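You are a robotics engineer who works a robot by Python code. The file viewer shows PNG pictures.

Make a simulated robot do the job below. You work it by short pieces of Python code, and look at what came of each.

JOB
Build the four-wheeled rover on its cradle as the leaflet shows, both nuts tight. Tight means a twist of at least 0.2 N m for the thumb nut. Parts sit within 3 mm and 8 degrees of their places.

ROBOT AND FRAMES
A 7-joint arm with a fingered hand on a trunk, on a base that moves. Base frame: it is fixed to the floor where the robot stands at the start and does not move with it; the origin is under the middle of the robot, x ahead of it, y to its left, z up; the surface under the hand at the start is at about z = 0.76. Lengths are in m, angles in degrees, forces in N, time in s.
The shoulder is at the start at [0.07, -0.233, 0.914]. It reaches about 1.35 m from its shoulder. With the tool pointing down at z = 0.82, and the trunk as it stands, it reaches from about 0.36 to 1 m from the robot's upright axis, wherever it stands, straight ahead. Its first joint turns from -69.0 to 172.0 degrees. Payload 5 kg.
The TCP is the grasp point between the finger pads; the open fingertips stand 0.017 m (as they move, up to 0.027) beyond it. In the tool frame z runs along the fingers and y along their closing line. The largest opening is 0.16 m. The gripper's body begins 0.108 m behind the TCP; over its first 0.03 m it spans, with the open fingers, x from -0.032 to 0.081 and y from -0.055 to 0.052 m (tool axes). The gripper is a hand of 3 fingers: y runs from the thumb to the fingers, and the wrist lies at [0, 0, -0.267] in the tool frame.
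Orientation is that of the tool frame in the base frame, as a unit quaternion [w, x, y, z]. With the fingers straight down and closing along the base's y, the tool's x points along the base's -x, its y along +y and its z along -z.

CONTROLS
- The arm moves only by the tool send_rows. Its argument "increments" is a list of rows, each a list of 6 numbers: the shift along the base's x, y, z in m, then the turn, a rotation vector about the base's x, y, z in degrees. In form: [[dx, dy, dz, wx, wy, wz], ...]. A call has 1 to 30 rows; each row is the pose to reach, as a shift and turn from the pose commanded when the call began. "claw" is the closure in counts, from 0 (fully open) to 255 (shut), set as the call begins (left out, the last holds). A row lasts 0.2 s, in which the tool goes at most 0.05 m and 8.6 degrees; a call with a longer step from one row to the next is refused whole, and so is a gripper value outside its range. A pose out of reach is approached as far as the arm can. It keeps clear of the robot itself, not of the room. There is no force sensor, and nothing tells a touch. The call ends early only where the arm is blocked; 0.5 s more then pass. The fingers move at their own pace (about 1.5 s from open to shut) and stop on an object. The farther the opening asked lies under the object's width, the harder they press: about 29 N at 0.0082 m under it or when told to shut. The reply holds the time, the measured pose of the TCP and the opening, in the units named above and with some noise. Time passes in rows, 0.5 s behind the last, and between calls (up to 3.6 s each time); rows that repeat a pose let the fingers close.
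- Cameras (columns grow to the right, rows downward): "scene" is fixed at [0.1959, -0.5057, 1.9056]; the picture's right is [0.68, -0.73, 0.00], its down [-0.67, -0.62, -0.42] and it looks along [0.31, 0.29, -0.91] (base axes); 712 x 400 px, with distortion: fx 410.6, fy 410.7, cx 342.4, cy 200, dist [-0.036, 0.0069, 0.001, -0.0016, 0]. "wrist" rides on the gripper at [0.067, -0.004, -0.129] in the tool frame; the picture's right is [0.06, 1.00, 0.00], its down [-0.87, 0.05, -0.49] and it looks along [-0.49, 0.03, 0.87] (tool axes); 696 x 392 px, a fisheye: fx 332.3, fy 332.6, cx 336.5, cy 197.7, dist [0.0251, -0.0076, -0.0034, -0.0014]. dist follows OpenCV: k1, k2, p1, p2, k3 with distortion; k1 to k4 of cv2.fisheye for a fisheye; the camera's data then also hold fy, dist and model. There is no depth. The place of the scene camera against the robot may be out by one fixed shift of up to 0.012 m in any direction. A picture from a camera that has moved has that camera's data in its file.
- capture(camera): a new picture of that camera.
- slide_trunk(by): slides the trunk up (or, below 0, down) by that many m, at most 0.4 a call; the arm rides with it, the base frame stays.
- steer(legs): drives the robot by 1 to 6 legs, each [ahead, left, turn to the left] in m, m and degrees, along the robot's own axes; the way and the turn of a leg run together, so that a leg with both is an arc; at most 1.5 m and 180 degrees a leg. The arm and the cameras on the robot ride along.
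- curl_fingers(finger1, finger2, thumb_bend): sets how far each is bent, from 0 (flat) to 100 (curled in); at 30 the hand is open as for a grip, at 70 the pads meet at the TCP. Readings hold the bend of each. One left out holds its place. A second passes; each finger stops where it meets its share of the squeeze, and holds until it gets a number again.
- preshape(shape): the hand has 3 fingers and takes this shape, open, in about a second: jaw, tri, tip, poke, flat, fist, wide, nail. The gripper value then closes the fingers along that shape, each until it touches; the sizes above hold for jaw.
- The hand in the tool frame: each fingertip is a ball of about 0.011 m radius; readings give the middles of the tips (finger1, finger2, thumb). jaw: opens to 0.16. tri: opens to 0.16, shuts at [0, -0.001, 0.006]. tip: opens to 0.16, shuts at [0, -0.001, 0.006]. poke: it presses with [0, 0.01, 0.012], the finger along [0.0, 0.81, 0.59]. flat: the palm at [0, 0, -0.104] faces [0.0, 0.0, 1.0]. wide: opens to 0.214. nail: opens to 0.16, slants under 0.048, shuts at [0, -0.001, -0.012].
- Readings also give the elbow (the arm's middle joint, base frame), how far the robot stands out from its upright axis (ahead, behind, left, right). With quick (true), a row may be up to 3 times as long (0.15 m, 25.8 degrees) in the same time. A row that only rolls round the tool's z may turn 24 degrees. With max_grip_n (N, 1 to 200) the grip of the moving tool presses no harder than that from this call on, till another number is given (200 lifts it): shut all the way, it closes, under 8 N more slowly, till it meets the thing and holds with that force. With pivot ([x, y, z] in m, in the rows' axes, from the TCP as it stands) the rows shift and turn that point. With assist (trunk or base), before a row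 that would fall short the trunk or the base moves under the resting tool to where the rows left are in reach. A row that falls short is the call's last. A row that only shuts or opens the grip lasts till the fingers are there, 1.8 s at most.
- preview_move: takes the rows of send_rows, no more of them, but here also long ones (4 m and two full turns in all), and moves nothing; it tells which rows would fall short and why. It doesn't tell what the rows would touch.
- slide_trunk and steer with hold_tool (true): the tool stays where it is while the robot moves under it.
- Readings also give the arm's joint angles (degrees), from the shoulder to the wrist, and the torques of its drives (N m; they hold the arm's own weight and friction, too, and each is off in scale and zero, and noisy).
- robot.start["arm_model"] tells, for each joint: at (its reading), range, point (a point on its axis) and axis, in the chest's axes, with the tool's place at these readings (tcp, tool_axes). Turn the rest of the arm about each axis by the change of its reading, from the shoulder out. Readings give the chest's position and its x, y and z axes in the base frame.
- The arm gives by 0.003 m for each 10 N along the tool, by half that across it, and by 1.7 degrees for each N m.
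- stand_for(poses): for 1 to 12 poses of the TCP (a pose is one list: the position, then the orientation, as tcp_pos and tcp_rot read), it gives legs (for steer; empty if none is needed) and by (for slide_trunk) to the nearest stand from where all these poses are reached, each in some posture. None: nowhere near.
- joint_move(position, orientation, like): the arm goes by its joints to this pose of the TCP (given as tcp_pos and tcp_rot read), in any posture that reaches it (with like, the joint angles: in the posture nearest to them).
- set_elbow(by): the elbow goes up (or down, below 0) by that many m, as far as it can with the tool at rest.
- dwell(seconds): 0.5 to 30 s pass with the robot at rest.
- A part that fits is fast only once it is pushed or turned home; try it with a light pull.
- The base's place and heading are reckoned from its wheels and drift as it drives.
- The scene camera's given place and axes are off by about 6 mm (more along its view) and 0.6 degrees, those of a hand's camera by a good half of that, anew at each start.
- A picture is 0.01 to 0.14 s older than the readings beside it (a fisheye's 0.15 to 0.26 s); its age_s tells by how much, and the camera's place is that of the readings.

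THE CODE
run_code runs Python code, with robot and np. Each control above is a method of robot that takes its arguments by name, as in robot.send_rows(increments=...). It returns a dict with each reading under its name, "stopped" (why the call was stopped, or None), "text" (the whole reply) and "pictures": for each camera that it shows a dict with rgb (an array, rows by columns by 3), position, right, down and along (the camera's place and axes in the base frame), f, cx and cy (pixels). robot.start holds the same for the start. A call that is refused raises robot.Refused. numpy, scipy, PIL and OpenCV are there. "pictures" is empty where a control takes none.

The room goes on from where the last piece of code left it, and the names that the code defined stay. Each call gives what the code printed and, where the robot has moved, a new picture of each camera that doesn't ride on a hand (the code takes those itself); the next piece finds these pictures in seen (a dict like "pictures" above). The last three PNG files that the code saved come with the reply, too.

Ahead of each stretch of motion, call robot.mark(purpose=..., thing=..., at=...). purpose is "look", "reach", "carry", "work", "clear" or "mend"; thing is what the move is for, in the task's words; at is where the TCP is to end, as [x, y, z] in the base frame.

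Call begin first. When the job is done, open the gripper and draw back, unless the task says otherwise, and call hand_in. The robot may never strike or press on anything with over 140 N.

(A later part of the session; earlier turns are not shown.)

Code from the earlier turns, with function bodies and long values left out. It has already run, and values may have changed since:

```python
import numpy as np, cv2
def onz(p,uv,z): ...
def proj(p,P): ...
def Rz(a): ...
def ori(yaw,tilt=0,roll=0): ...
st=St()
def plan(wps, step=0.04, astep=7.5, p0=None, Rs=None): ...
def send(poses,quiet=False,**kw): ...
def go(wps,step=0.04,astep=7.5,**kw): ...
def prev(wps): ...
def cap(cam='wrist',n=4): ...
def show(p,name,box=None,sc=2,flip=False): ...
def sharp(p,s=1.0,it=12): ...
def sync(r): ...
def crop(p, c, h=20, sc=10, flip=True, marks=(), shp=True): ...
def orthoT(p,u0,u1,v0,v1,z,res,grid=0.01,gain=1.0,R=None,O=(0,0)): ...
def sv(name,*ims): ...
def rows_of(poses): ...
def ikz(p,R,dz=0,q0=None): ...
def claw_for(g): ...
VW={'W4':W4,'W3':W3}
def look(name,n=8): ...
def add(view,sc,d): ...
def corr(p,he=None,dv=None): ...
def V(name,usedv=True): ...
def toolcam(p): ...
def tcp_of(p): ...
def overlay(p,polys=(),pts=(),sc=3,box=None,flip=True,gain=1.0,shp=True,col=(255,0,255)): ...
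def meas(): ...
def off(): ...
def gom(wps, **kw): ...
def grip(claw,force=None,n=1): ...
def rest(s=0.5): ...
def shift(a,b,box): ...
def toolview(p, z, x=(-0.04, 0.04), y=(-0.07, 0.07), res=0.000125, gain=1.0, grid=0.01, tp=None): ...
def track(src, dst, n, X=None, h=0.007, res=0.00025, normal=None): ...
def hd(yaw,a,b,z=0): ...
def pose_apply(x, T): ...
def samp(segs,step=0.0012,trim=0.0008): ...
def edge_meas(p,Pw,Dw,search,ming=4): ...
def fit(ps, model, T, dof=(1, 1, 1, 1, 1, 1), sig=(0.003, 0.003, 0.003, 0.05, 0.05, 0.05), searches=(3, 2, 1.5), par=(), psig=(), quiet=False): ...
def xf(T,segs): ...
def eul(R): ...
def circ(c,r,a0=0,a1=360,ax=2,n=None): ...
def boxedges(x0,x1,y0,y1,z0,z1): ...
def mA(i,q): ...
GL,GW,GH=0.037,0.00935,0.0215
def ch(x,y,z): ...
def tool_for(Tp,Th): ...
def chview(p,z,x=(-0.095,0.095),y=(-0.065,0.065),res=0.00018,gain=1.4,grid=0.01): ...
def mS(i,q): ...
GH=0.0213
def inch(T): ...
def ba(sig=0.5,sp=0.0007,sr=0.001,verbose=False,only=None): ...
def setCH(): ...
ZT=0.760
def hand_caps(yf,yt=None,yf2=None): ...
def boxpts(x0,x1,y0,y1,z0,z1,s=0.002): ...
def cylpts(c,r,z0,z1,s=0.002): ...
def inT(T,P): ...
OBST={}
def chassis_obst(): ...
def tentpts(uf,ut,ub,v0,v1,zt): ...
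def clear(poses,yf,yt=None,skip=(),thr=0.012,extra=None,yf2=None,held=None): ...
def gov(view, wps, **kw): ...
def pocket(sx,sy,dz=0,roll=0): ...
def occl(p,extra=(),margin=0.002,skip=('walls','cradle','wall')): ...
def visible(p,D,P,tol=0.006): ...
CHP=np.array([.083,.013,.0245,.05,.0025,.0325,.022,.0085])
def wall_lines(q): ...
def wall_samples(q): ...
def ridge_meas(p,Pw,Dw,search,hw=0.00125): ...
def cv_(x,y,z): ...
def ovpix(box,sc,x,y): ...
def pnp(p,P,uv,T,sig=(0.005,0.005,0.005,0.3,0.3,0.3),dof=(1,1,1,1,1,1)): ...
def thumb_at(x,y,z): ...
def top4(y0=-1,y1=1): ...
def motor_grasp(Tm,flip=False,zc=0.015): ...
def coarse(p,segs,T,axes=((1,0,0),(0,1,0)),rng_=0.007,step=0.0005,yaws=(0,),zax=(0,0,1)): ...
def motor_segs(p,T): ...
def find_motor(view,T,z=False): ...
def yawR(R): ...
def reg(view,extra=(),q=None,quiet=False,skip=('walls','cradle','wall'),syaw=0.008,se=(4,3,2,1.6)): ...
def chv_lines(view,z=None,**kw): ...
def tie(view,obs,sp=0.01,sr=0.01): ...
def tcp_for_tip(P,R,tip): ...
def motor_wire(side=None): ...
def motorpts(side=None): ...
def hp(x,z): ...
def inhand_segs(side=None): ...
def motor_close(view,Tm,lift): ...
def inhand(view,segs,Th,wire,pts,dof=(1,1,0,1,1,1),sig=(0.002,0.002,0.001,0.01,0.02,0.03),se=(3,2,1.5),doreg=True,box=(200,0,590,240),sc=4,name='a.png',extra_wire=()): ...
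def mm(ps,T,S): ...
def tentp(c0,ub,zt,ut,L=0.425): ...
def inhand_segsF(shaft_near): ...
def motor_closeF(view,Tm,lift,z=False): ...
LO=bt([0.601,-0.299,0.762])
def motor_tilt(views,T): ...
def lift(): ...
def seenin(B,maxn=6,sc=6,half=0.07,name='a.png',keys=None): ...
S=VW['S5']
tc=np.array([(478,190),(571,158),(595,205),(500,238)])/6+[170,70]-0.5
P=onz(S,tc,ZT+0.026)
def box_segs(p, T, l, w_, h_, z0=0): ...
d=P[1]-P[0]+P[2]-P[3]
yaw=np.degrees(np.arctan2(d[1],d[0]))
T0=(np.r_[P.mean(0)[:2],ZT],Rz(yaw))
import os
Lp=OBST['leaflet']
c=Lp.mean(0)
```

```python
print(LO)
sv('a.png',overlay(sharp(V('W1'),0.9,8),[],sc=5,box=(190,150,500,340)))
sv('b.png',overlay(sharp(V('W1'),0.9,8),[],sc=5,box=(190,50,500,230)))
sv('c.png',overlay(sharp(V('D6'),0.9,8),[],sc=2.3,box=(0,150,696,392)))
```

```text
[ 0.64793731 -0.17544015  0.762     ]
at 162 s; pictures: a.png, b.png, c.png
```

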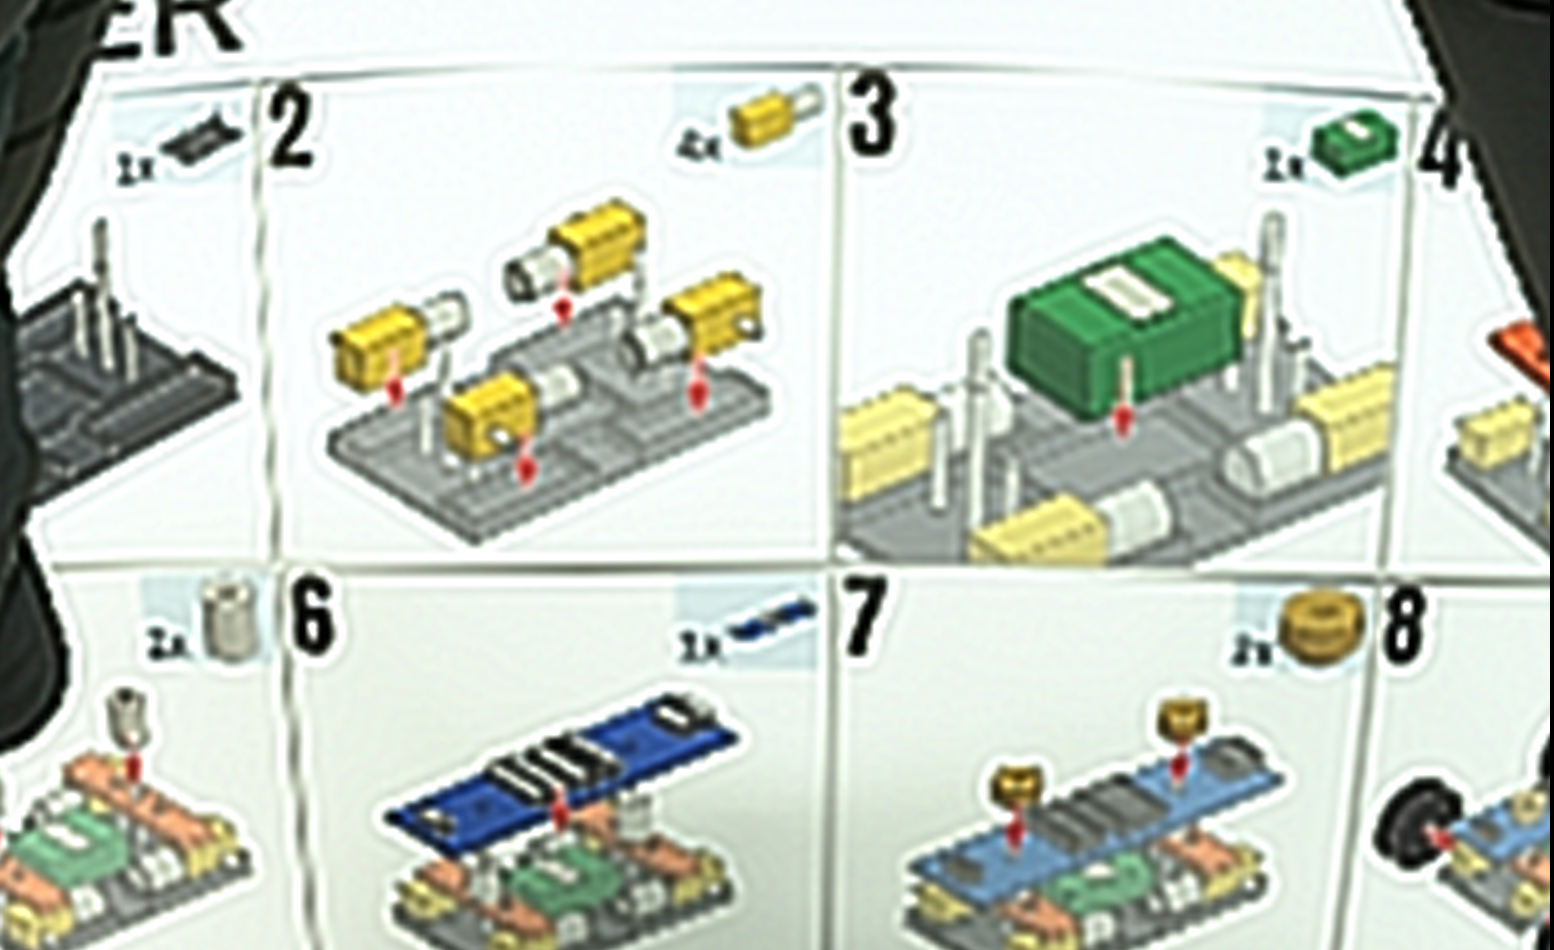

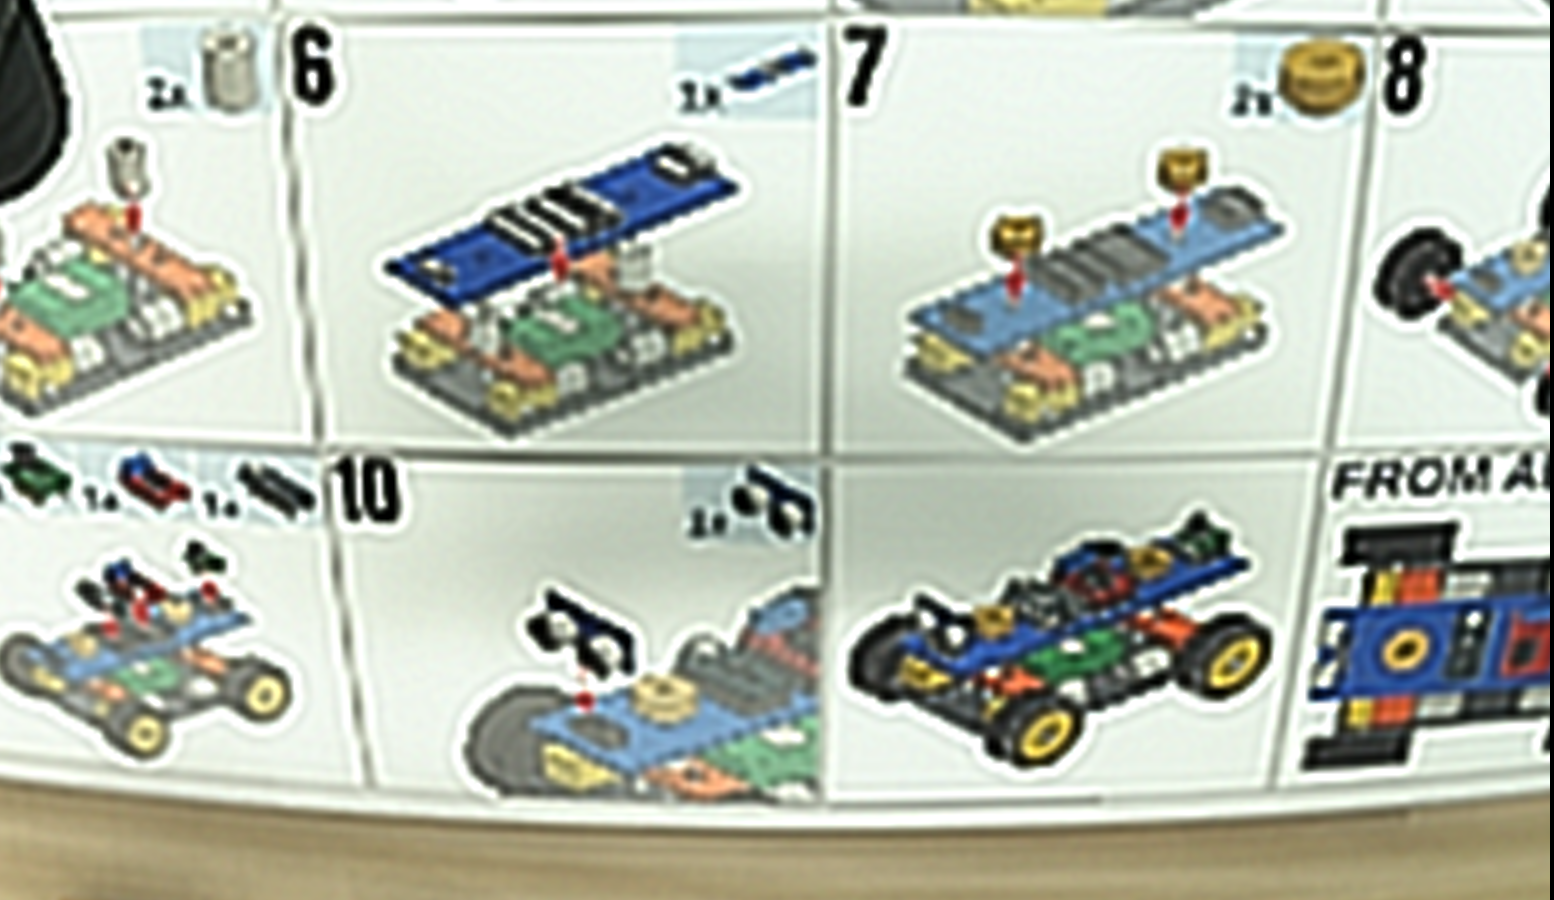

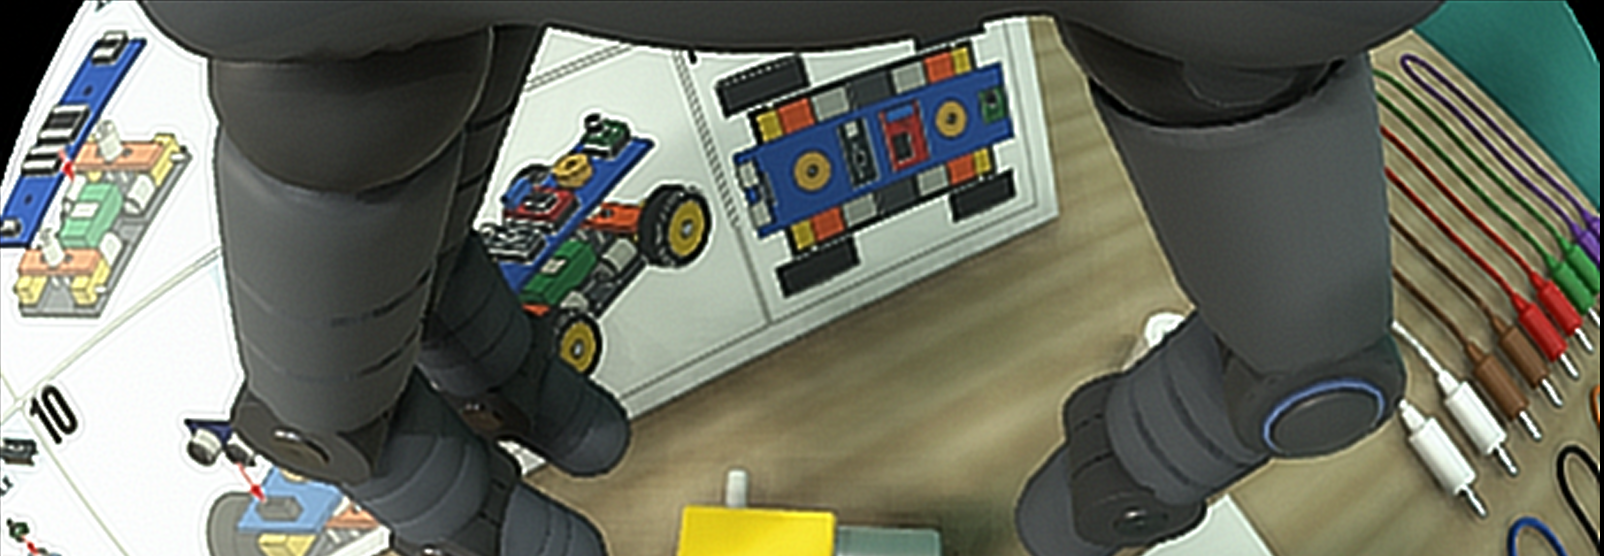

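```python
TB=(np.array([0.648,0.299,ZT]),Rz(-26))
Rb=ori(-26)
up=st.p+[0,0,0.075]
hov=np.r_[TB[0][:2],0.845]
wps=[(st.p+[0,0,0.03],None,0.015),(up,None,0.03),(np.array([0.56,0.17,0.91]),ori(-42),0.045),(hov,Rb,0.04)]
prev(wps+[(np.r_[TB[0][:2],0.785],Rb)])
P_=plan(wps); print(len(P_)); clear(P_,0.045,0.046,thr=0.03)
```

```text
every row is in reach
fingertips at the last pose, as now bent (base frame): [[0.655, 0.345, 0.779], [0.682, 0.332, 0.778], [0.628, 0.257, 0.779]]
16
  clear: {'studs': (21.1, 'thtip', 5), 'pins': (25.9, 'f1tip', 0), 'walls': (19.2, 'f2tip', 0), 'cradle': (23.7, 'f1tip', 0), 'motNR': (11.3, 'thtip', 0), 'motFR': (9.5, 'f1tip', 0)} of 16
at 162 s; pictures: scene
```

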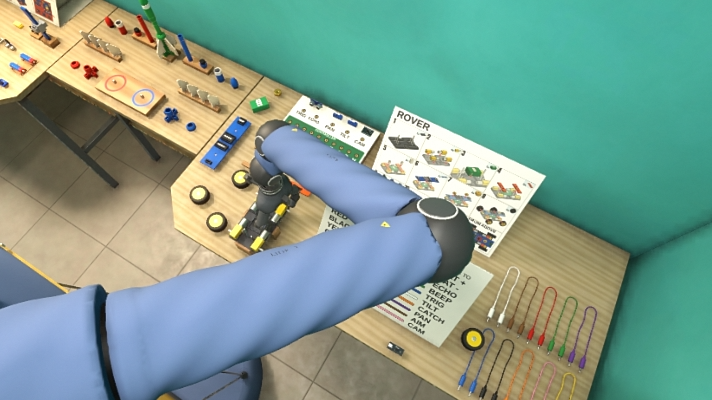

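```python
robot.mark(purpose="reach",thing="battery",at=[0.648,0.299,0.786])
go(wps)
rest(); look('E1')
p=V('E1')
Tc=coarse(p,box_segs(p,TB,.056,.036,.024),TB,rng_=0.015,step=0.001,yaws=(-6,-3,0,3,6)); print(Tc[0],eul(Tc[1]))
sv('a.png',overlay(p,xf(Tc,box_segs(p,Tc,.056,.036,.024)),sc=2.3))
```

```text
t 166.1 tcp [0.65, 0.2984, 0.846] err mm [ 2.  -0.6  1. ] deg [-0.1  0.1 -0.3] gap 0.0681 stopped None
[0.648 0.301 0.76 ] [  0.   0. -26.]
at 167 s; pictures: scene, a.png
```

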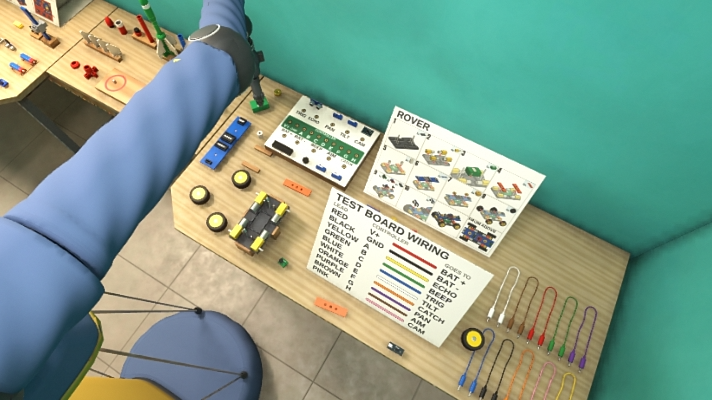

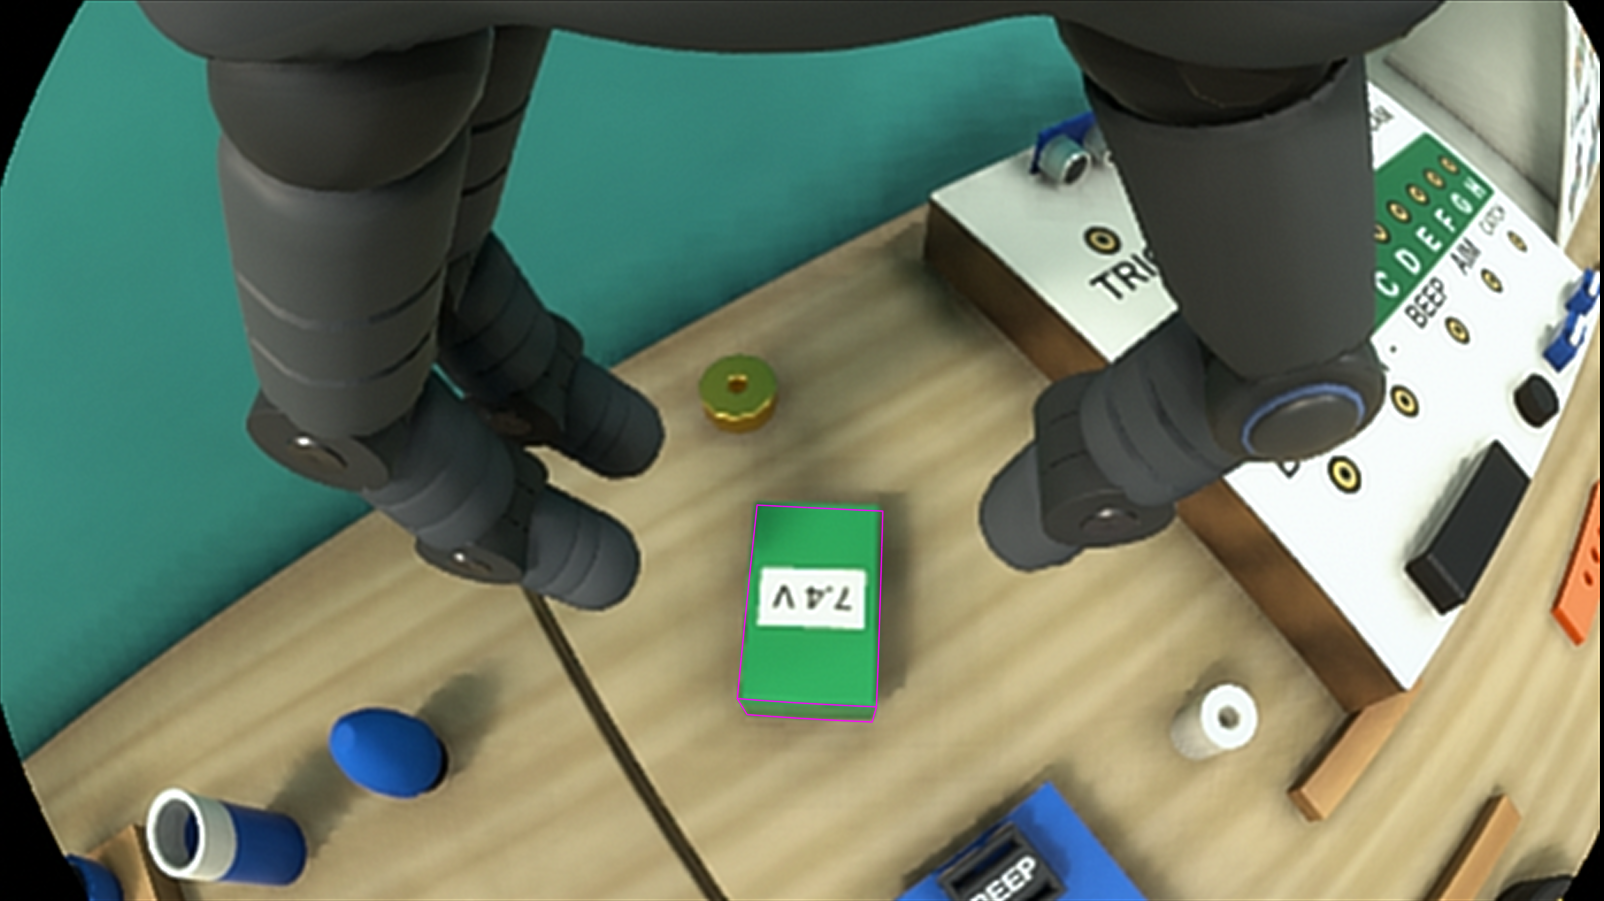

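```python
VW['S6']=cap('scene',12)
p=V('E1')
TBf,q=fit(p,lambda i,q:box_segs(p,Tc,*q),Tc,dof=(1,1,0,0,0,1),par=(.057,.036,.024),psig=(.003,.003,.003))
print(TBf[0],eul(TBf[1]))
p2=V('B5'); T2=coarse(p2,box_segs(p2,TBf,*q),TBf,rng_=0.008)
T2,q2=fit(p2,lambda i,q:box_segs(p2,T2,*q),T2,dof=(1,1,0,0,0,1),par=q,psig=(.0005,.003,.003)); print(T2[0],eul(T2[1]))
sv('a.png',overlay(p,xf(TBf,box_segs(p,TBf,*q)),sc=8,box=(295,65,395,185),gain=1.3),overlay(p2,xf(T2,box_segs(p2,T2,*q2)),sc=10,box=(25,280,105,360),gain=1.3))
```

```text
view 0 n 224 / 224 med|e| 0.14 per edge [0.1, 0.0, -0.0, 0.0, 0.0, -0.3, -0.2]
 sd [0.14 0.05 1.69 0.2  0.1  0.47] par [58.04 35.65 22.4 ]
[0.64919494 0.30102315 0.76      ] [  0.     0.   -24.62]
 view 0 n 237 / 285 med|e| 0.15 per edge [-0.0, 0.0, -0.0, -0.5, 0.5, 0.2, 0.1, -0.3, -0.2]
 sd [0.18 0.26 4.97 0.15 0.43 0.15] par [57.25 35.1  23.82]
[0.64830417 0.30066877 0.76      ] [  0.     0.   -24.63]
at 167 s; pictures: a.png
```

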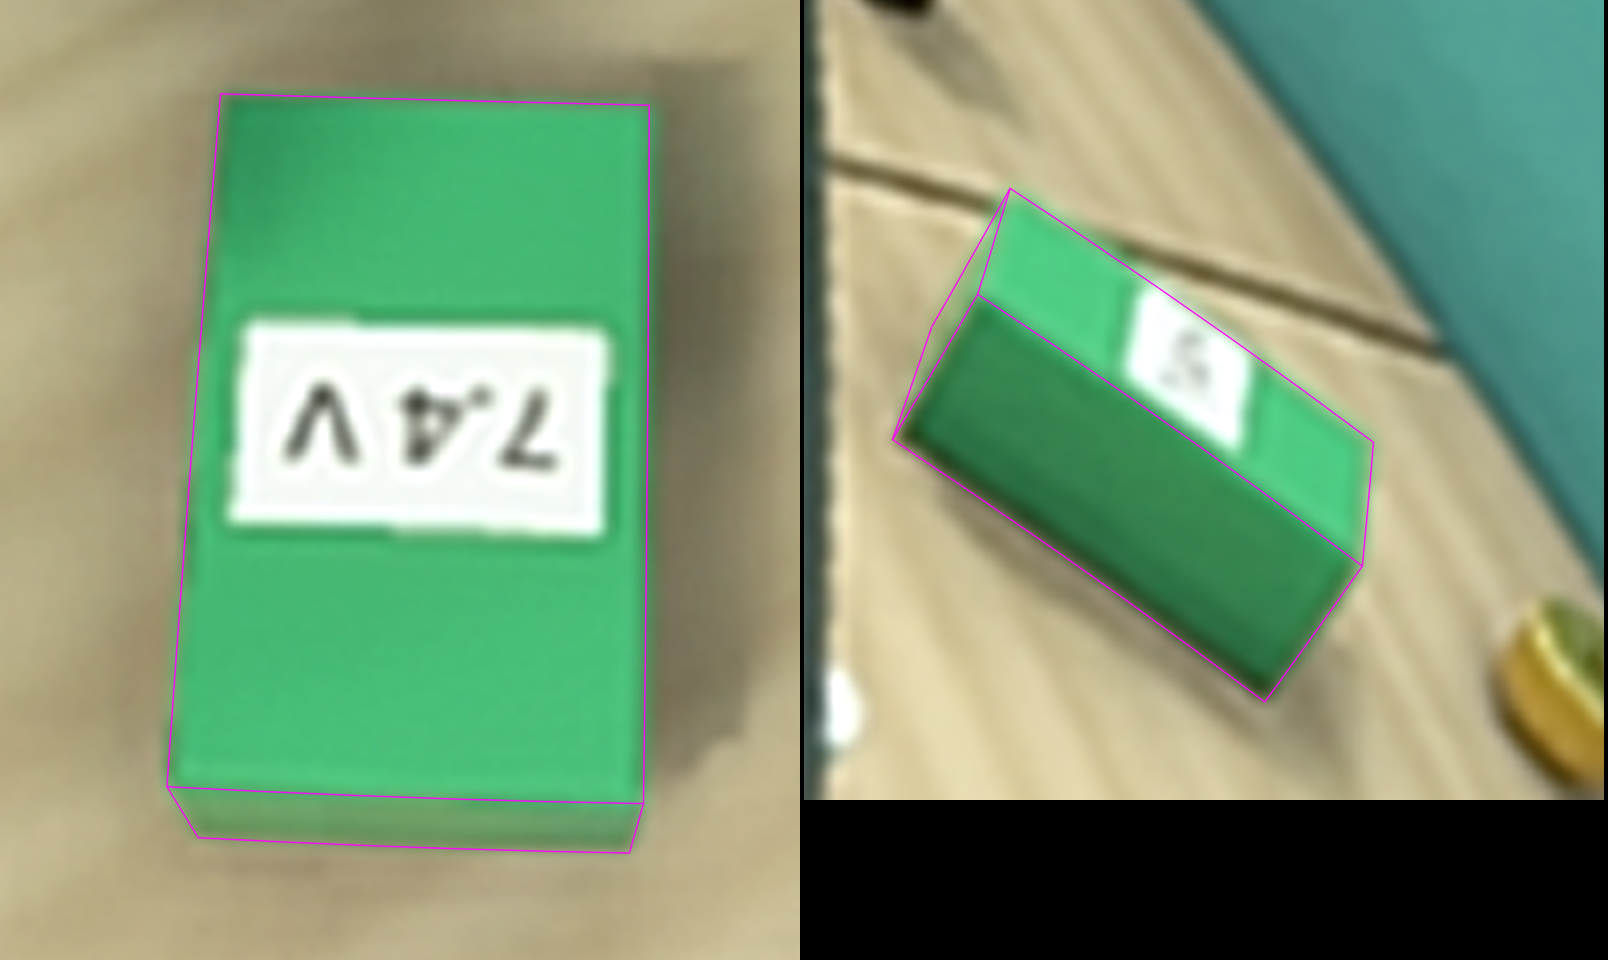

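```python
BD=(0.0577,0.0355,0.0235)
TBf=fit(p,box_segs(p,TBf,*BD),TBf,dof=(1,1,0,0,0,1),quiet=True); print(TBf[0],eul(TBf[1]))
Rb=ori(eul(TBf[1])[2]); c=TBf[0].copy()
gov('E1',[(np.r_[c[:2],0.815],Rb,0.016),(np.r_[c[:2],0.7855],None,0.009)],claw=claw_for(0.056))
rest(); look('E2'); p=V('E2')
T2=fit(p,box_segs(p,TBf,*BD),TBf,dof=(1,1,1,0,0,1),searches=(5,3,2))
t,Rv=tcp_of(p); print('battery in tool',np.round(Rv.T@(T2[0]-t)*1000,1),eul(Rv.T@T2[1]))
sv('a.png',overlay(p,xf(T2,box_segs(p,T2,*BD)),sc=4,box=(190,50,500,280),gain=1.3))
```

```text
[0.64890886 0.30111136 0.76      ] [  0.     0.   -24.63]
t 169.0 tcp [0.6461, 0.2983, 0.7843] err mm [-1.6 -2.9 -1.3] deg [ 0.3 -0.  -0.1] gap 0.0563 stopped None
 view 0 n 215 / 221 med|e| 0.29 per edge [0.4, -0.1, -0.2, 0.5, -0.1, -1.2, -0.1]
 sd [0.06 0.03 0.13 1.66] par []
battery in tool [-2.9  1.2 25.1] [-1.7981e+02  1.0000e-02 -1.7950e+02]
at 170 s; pictures: scene, a.png
```

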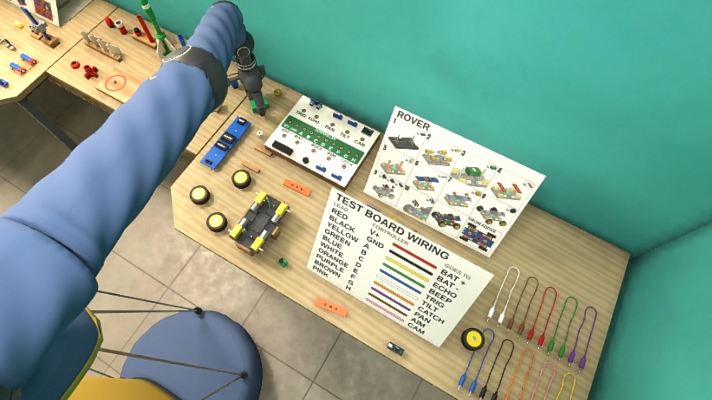

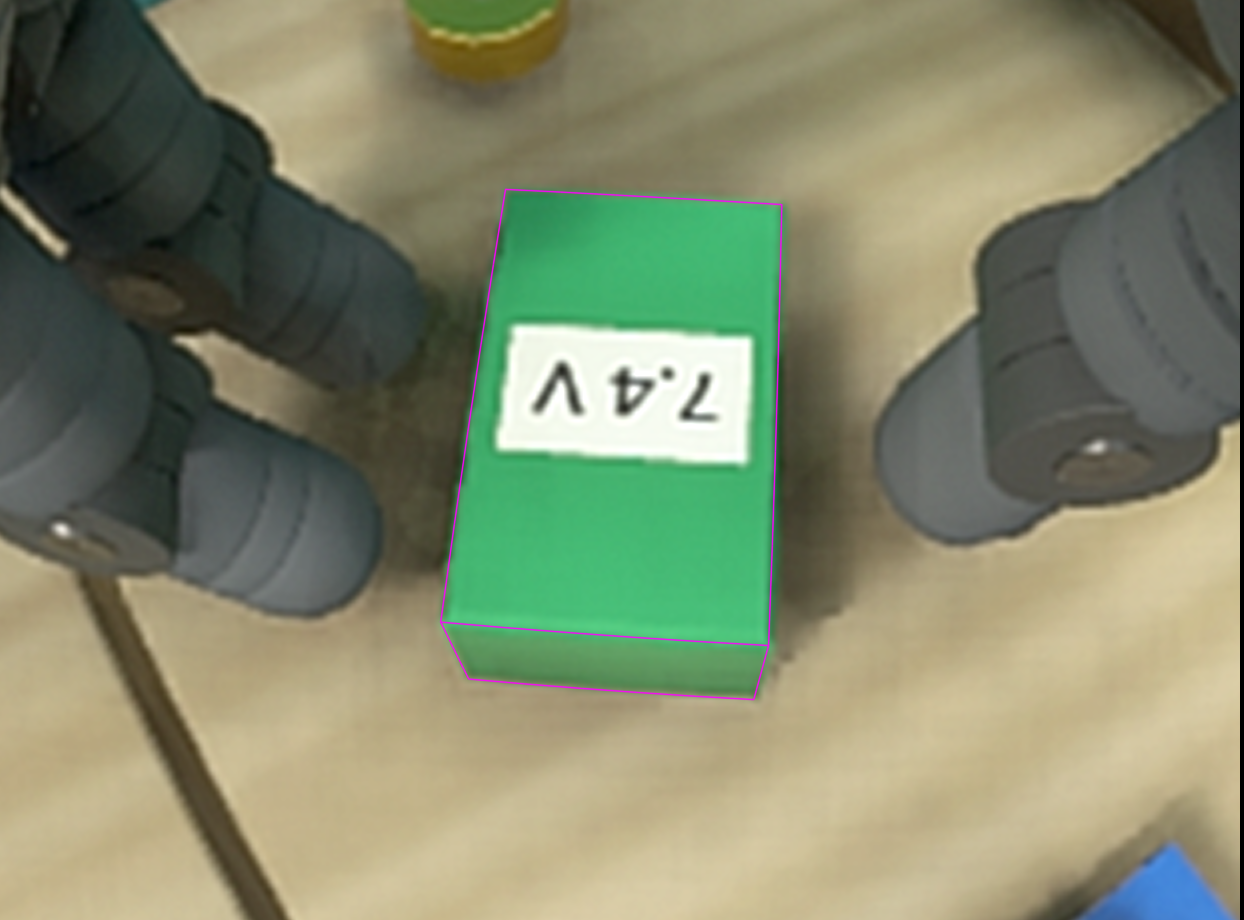

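```python
p1=st.p+st.R@np.array([-0.002,0.001,-0.0008])
send([(p1,st.R.copy())]*2,claw=claw_for(0.028),max_grip_n=20); print(st.last['fingertips'])
rest(); look('E3'); p=toolcam(VW['E3'])
Th0=(np.array([-0.001,0,0.0255]),Rv.T@T2[1])
ThB=fit(p,box_segs(p,Th0,*BD),Th0,dof=(1,1,1,0,0,1),searches=(5,3,2)); print(np.round(ThB[0]*1000,1),eul(ThB[1]))
sv('a.png',overlay(p,xf(ThB,box_segs(p,ThB,*BD)),sc=4,box=(190,50,500,280),gain=1.3))
```

```text
t 170.4 tcp [0.6504, 0.3009, 0.7856] err mm [ 0.5 -0.4 -0.8] deg [ 0.1  0.  -0.2] gap 0.0353 stopped None
[[0.0151, 0.0286, 0.0052], [-0.0152, 0.0267, 0.0059], [-0.0002, -0.0273, 0.0042]]
 view 0 n 204 / 221 med|e| 0.31 per edge [1.1, -0.2, -0.3, 0.3, -0.1, -0.3, 0.2]
 sd [0.06 0.04 0.14 1.67] par []
[-0.5  1.  25. ] [-1.7981e+02  1.0000e-02 -1.7957e+02]
at 171 s; pictures: scene, a.png
```

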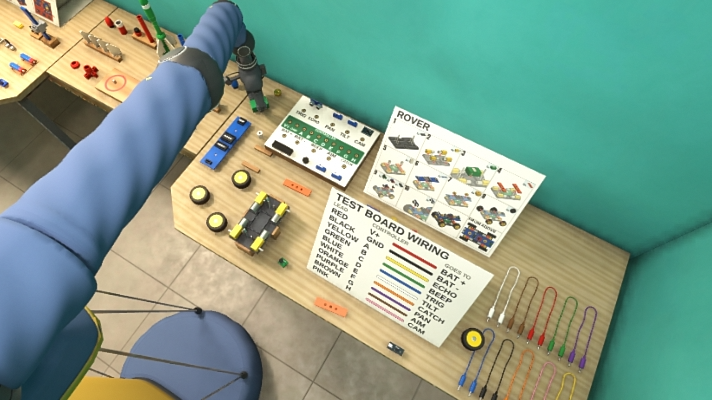

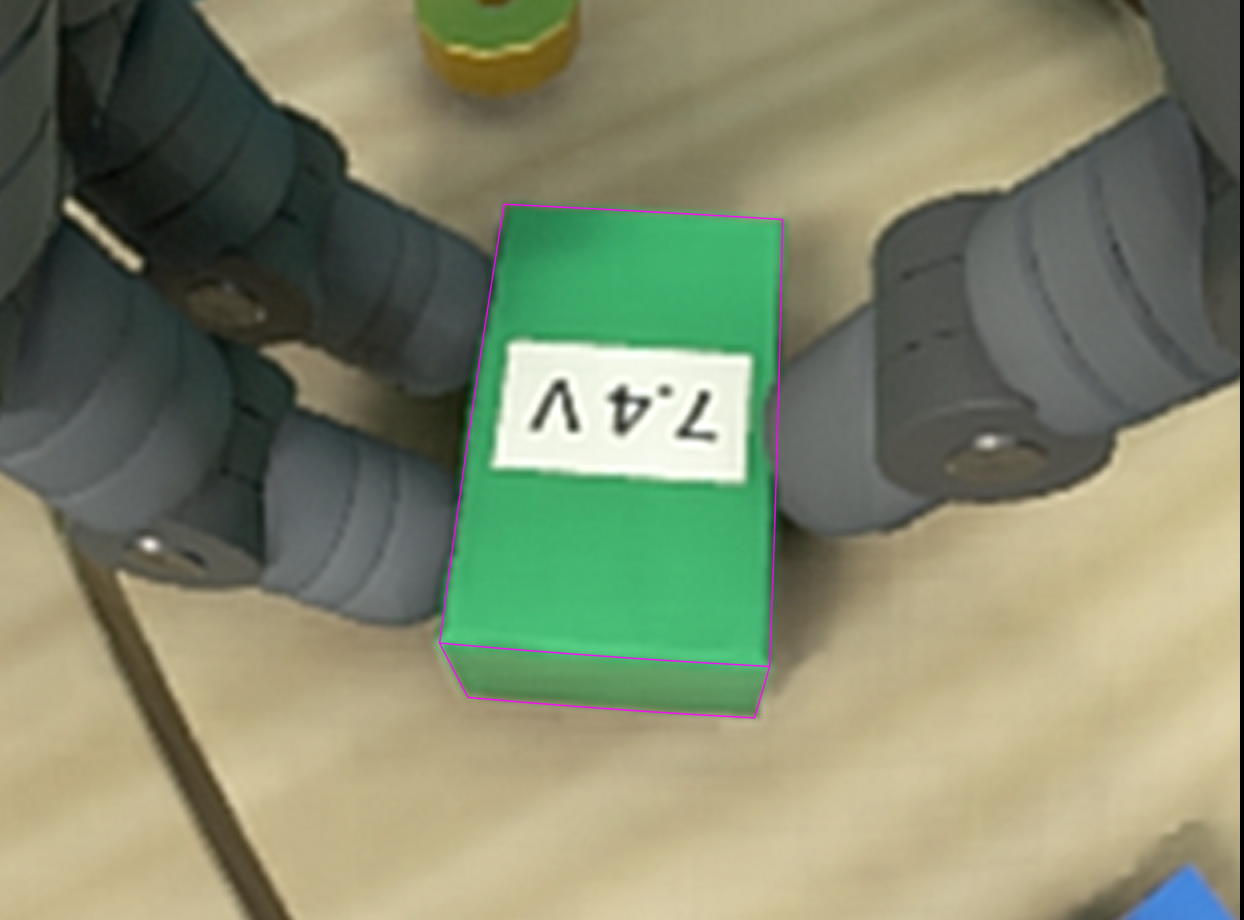

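```python
TpB=(ch(0,0,0.02),st.CH[1].copy()); pB,RB=tool_for(TpB,ThB); print(pB,yawR(RB))
robot.mark(purpose="carry",thing="battery into the centre pocket",at=list(pB-[0,0,0.011]))
go([(st.p+[0,0,0.012],None,0.006),(st.p+[0,0,0.03],None,0.018)])
look('E4'); p=toolcam(VW['E4'])
ThB2=fit(p,box_segs(p,ThB,*BD),ThB,dof=(1,1,1,1,1,1),searches=(4,3,2)); print(np.round(ThB2[0]*1000,1),eul(ThB2[1]@ThB[1].T),st.last['fingertips'])
sv('a.png',overlay(p,xf(ThB,box_segs(p,ThB,*BD)),sc=3,box=(190,50,500,280),gain=1.3))
```

```text
[ 0.3532096  -0.0371698   0.84571815] 13.002154752534548
t 172.6 tcp [0.6515, 0.299, 0.8162] err mm [ 1.6 -2.3 -0.2] deg [ 0.1  0.1 -0.2] gap 0.0343 stopped None
 view 0 n 202 / 221 med|e| 0.28 per edge [-0.1, 0.1, -0.3, -0.0, 0.1, -0.2, 0.4]
 sd [0.08 0.11 0.14 5.01 2.73 1.66] par []
[-0.7  0.8 25. ] [ 0.05 -0.33  0.26] [[0.0147, 0.0272, 0.0058], [-0.0152, 0.0267, 0.0059], [0.0004, -0.0262, 0.0039]]
at 173 s; pictures: scene, a.png
```

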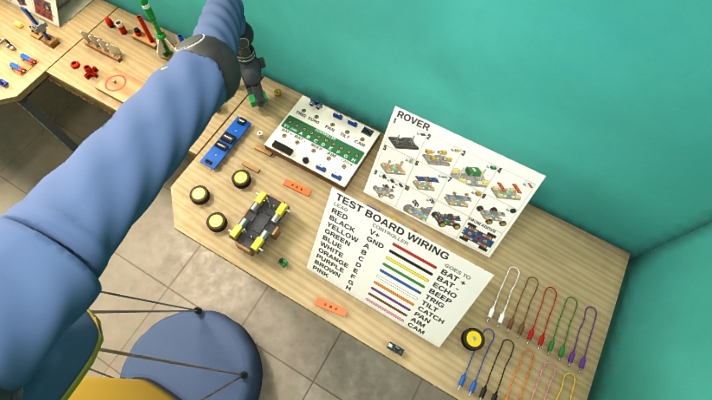

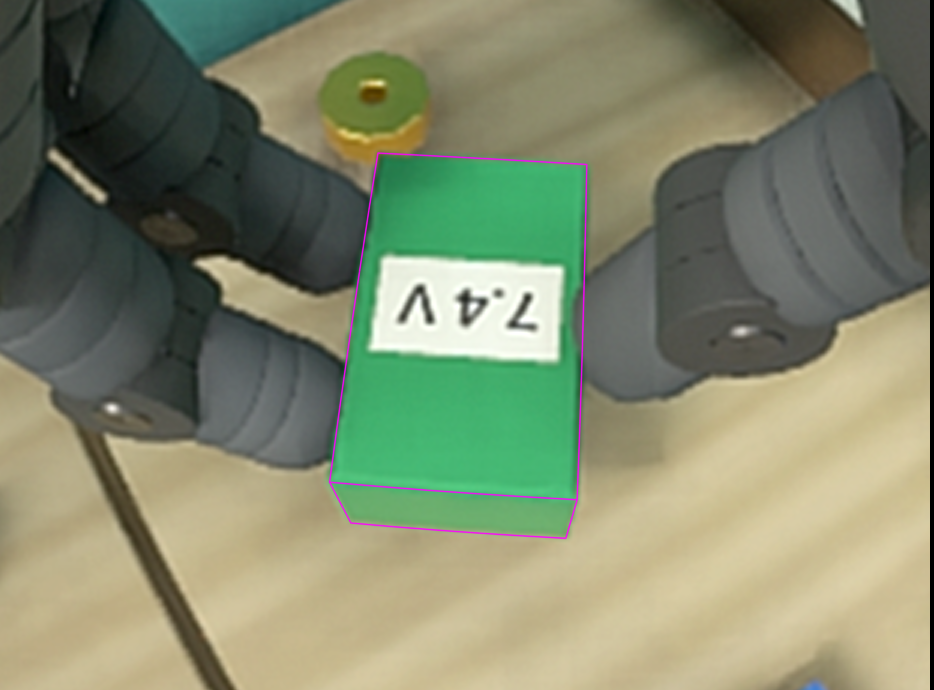

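```python
ThB=ThB2
pB,RB=tool_for(TpB,ThB)
batpts=boxpts(-BD[0]/2,BD[0]/2,-BD[1]/2,BD[1]/2,0,BD[2])
wps=[(np.array([0.60,0.255,0.875]),ori(-18),0.04),(ch(0.01,0.10,0.09),RB,0.045),(pB+cv_(0,10,28),None,0.035),(pB+cv_(0,0,14),None,0.02),(pB,None,0.008)]
P_=plan(wps); print(len(P_)); clear(P_,0.0272,0.0262,held=inT(ThB,batpts),thr=0.03); prev(wps)
go(wps); rest(); look('E5')
segsB=box_segs(toolcam(VW['E5']),ThB,*BD)
wireB=boxedges(-BD[0]/2,BD[0]/2,-BD[1]/2,BD[1]/2,0,BD[2])
Th5,Tw5=inhand('E5',segsB,ThB,wireB,batpts,box=(190,30,500,280),sc=4)
```

```text
17
  clear: {'studs': (22.2, 'held', 13), 'pins': (23.2, 'held', 16), 'walls': (11.6, 'held', 16), 'motNR': (11.1, 'held', 16), 'motFL': (8.3, 'f2tip', 16), 'motNL': (9.4, 'f1tip', 16), 'motFR': (11.4, 'held', 16)} of 17
every row is in reach
fingertips at the last pose, as now bent (base frame): [[0.333, -0.015, 0.839], [0.362, -0.008, 0.839], [0.359, -0.063, 0.841]]
t 177.2 tcp [0.3525, -0.0392, 0.8433] err mm [-0.7 -2.3 -2.4] deg [-0.1  0.1 -0.4] gap 0.0342 stopped None
 view 0 n 176 / 221 med|e| 0.2 per edge [0.0, 0.0, 0.2, -0.0, -0.3, -0.1, 1.5]
 sd [0.05 0.1  4.53 2.43 1.73] par []
 in hand [-0.6  0.9 25. ] turned [-0.28  0.25 -0.52]
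 reg E5 n 33 / 69 med 0.21 dv(ch axes) [-0.3 -0.3  0.1] [-0.    0.   -0.01 -0.55]
 part in chassis (array([-1.6, -0.1, 17.8]), array([ 0.3 ,  0.48, -0.29])) tcp [-1.9 -1.  42.9]
at 178 s; pictures: scene, a.png
```

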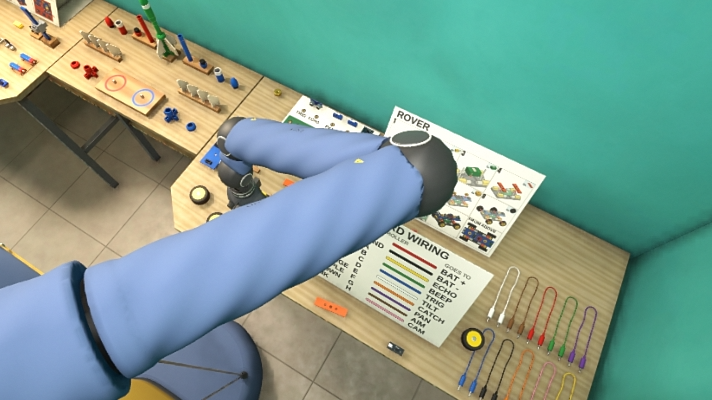

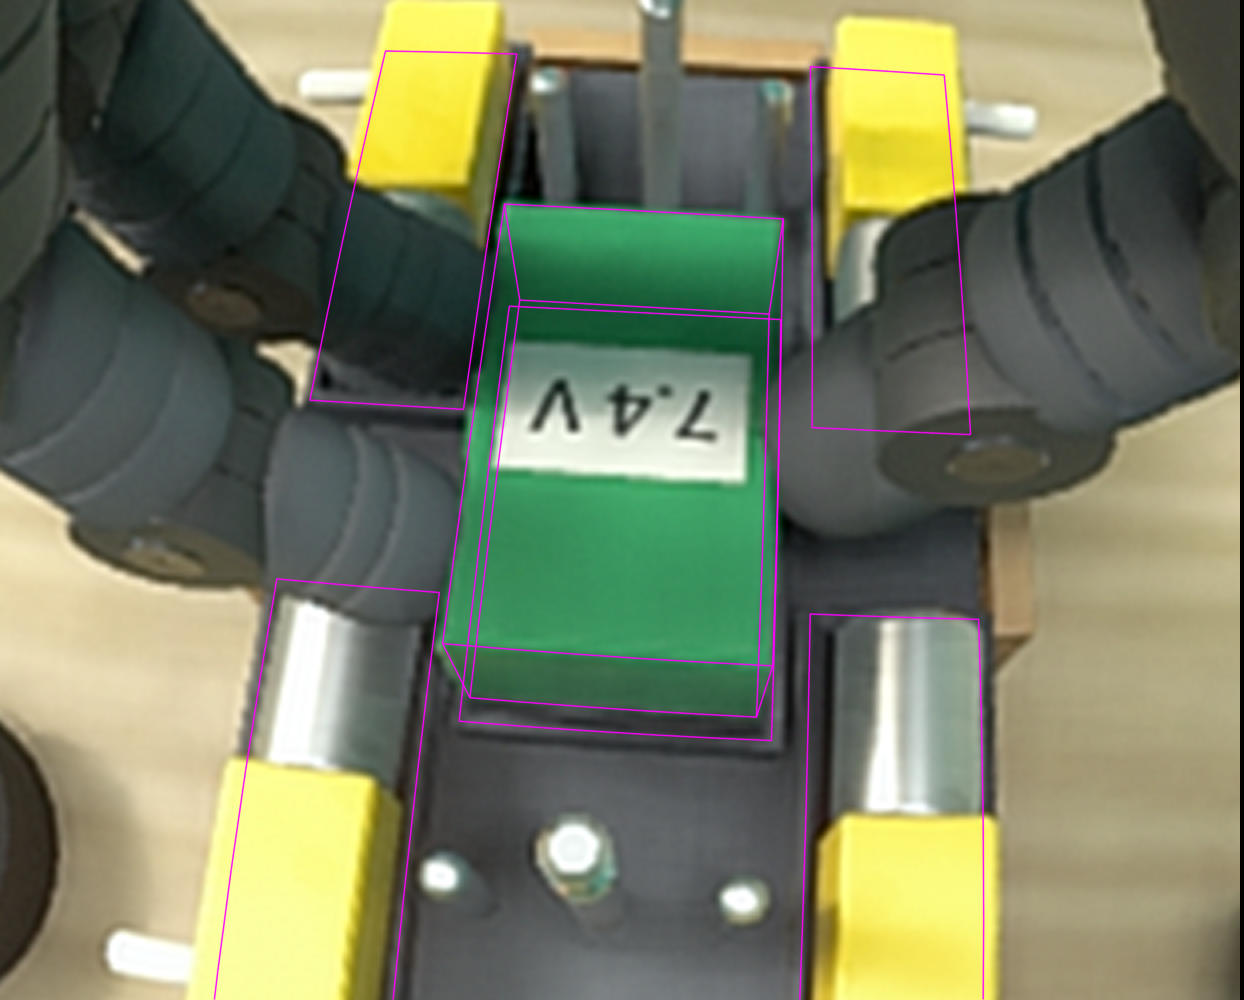

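```python
for k in ['studF','studN','pinFR','pinFL','pinNR','pinNL']:
    print(k,np.round(st.CH[1].T@(st.X[k]-st.CH[0])*1000,1))
def posts_wire():
    Wl=[]
    for sx in(-1,1):
        Wl+=[circ((sx*.054,0,.0687),.003),[(sx*.054,0,0),(sx*.054,0,.0687)]]
        for sy in(-1,1): Wl+=[circ((sx*.054,sy*.016,.0345),.002),[(sx*.054,sy*.016,0),(sx*.054,sy*.016,.0345)]]
    return Wl
mw=[]
for sx in(-1,1):
    for sy in(-1,1): mw+=xf(pocket(sx,sy),boxedges(0,GL,-GW,GW,0,GH)[1:2])
sv('a.png',overlay(V('E5'),xf(st.CH,posts_wire()+wall_lines(CHP))+mw+xf(Tw5,wireB),sc=8,box=(240,30,440,150),gain=1.8))
sv('b.png',overlay(V('E5'),xf(st.CH,posts_wire()+wall_lines(CHP))+mw+xf(Tw5,wireB),sc=8,box=(240,200,440,320),gain=1.8))
```

```text
studF [54.2 -0.2 68.7]
studN [-53.8  -0.   67.4]
pinFR [ 54.3 -16.2  34.4]
pinFL [53.7 15.9 34.9]
pinNR [-53.9 -16.1  34.5]
pinNL [-54.1  16.5  34.2]
at 178 s; pictures: a.png, b.png
```

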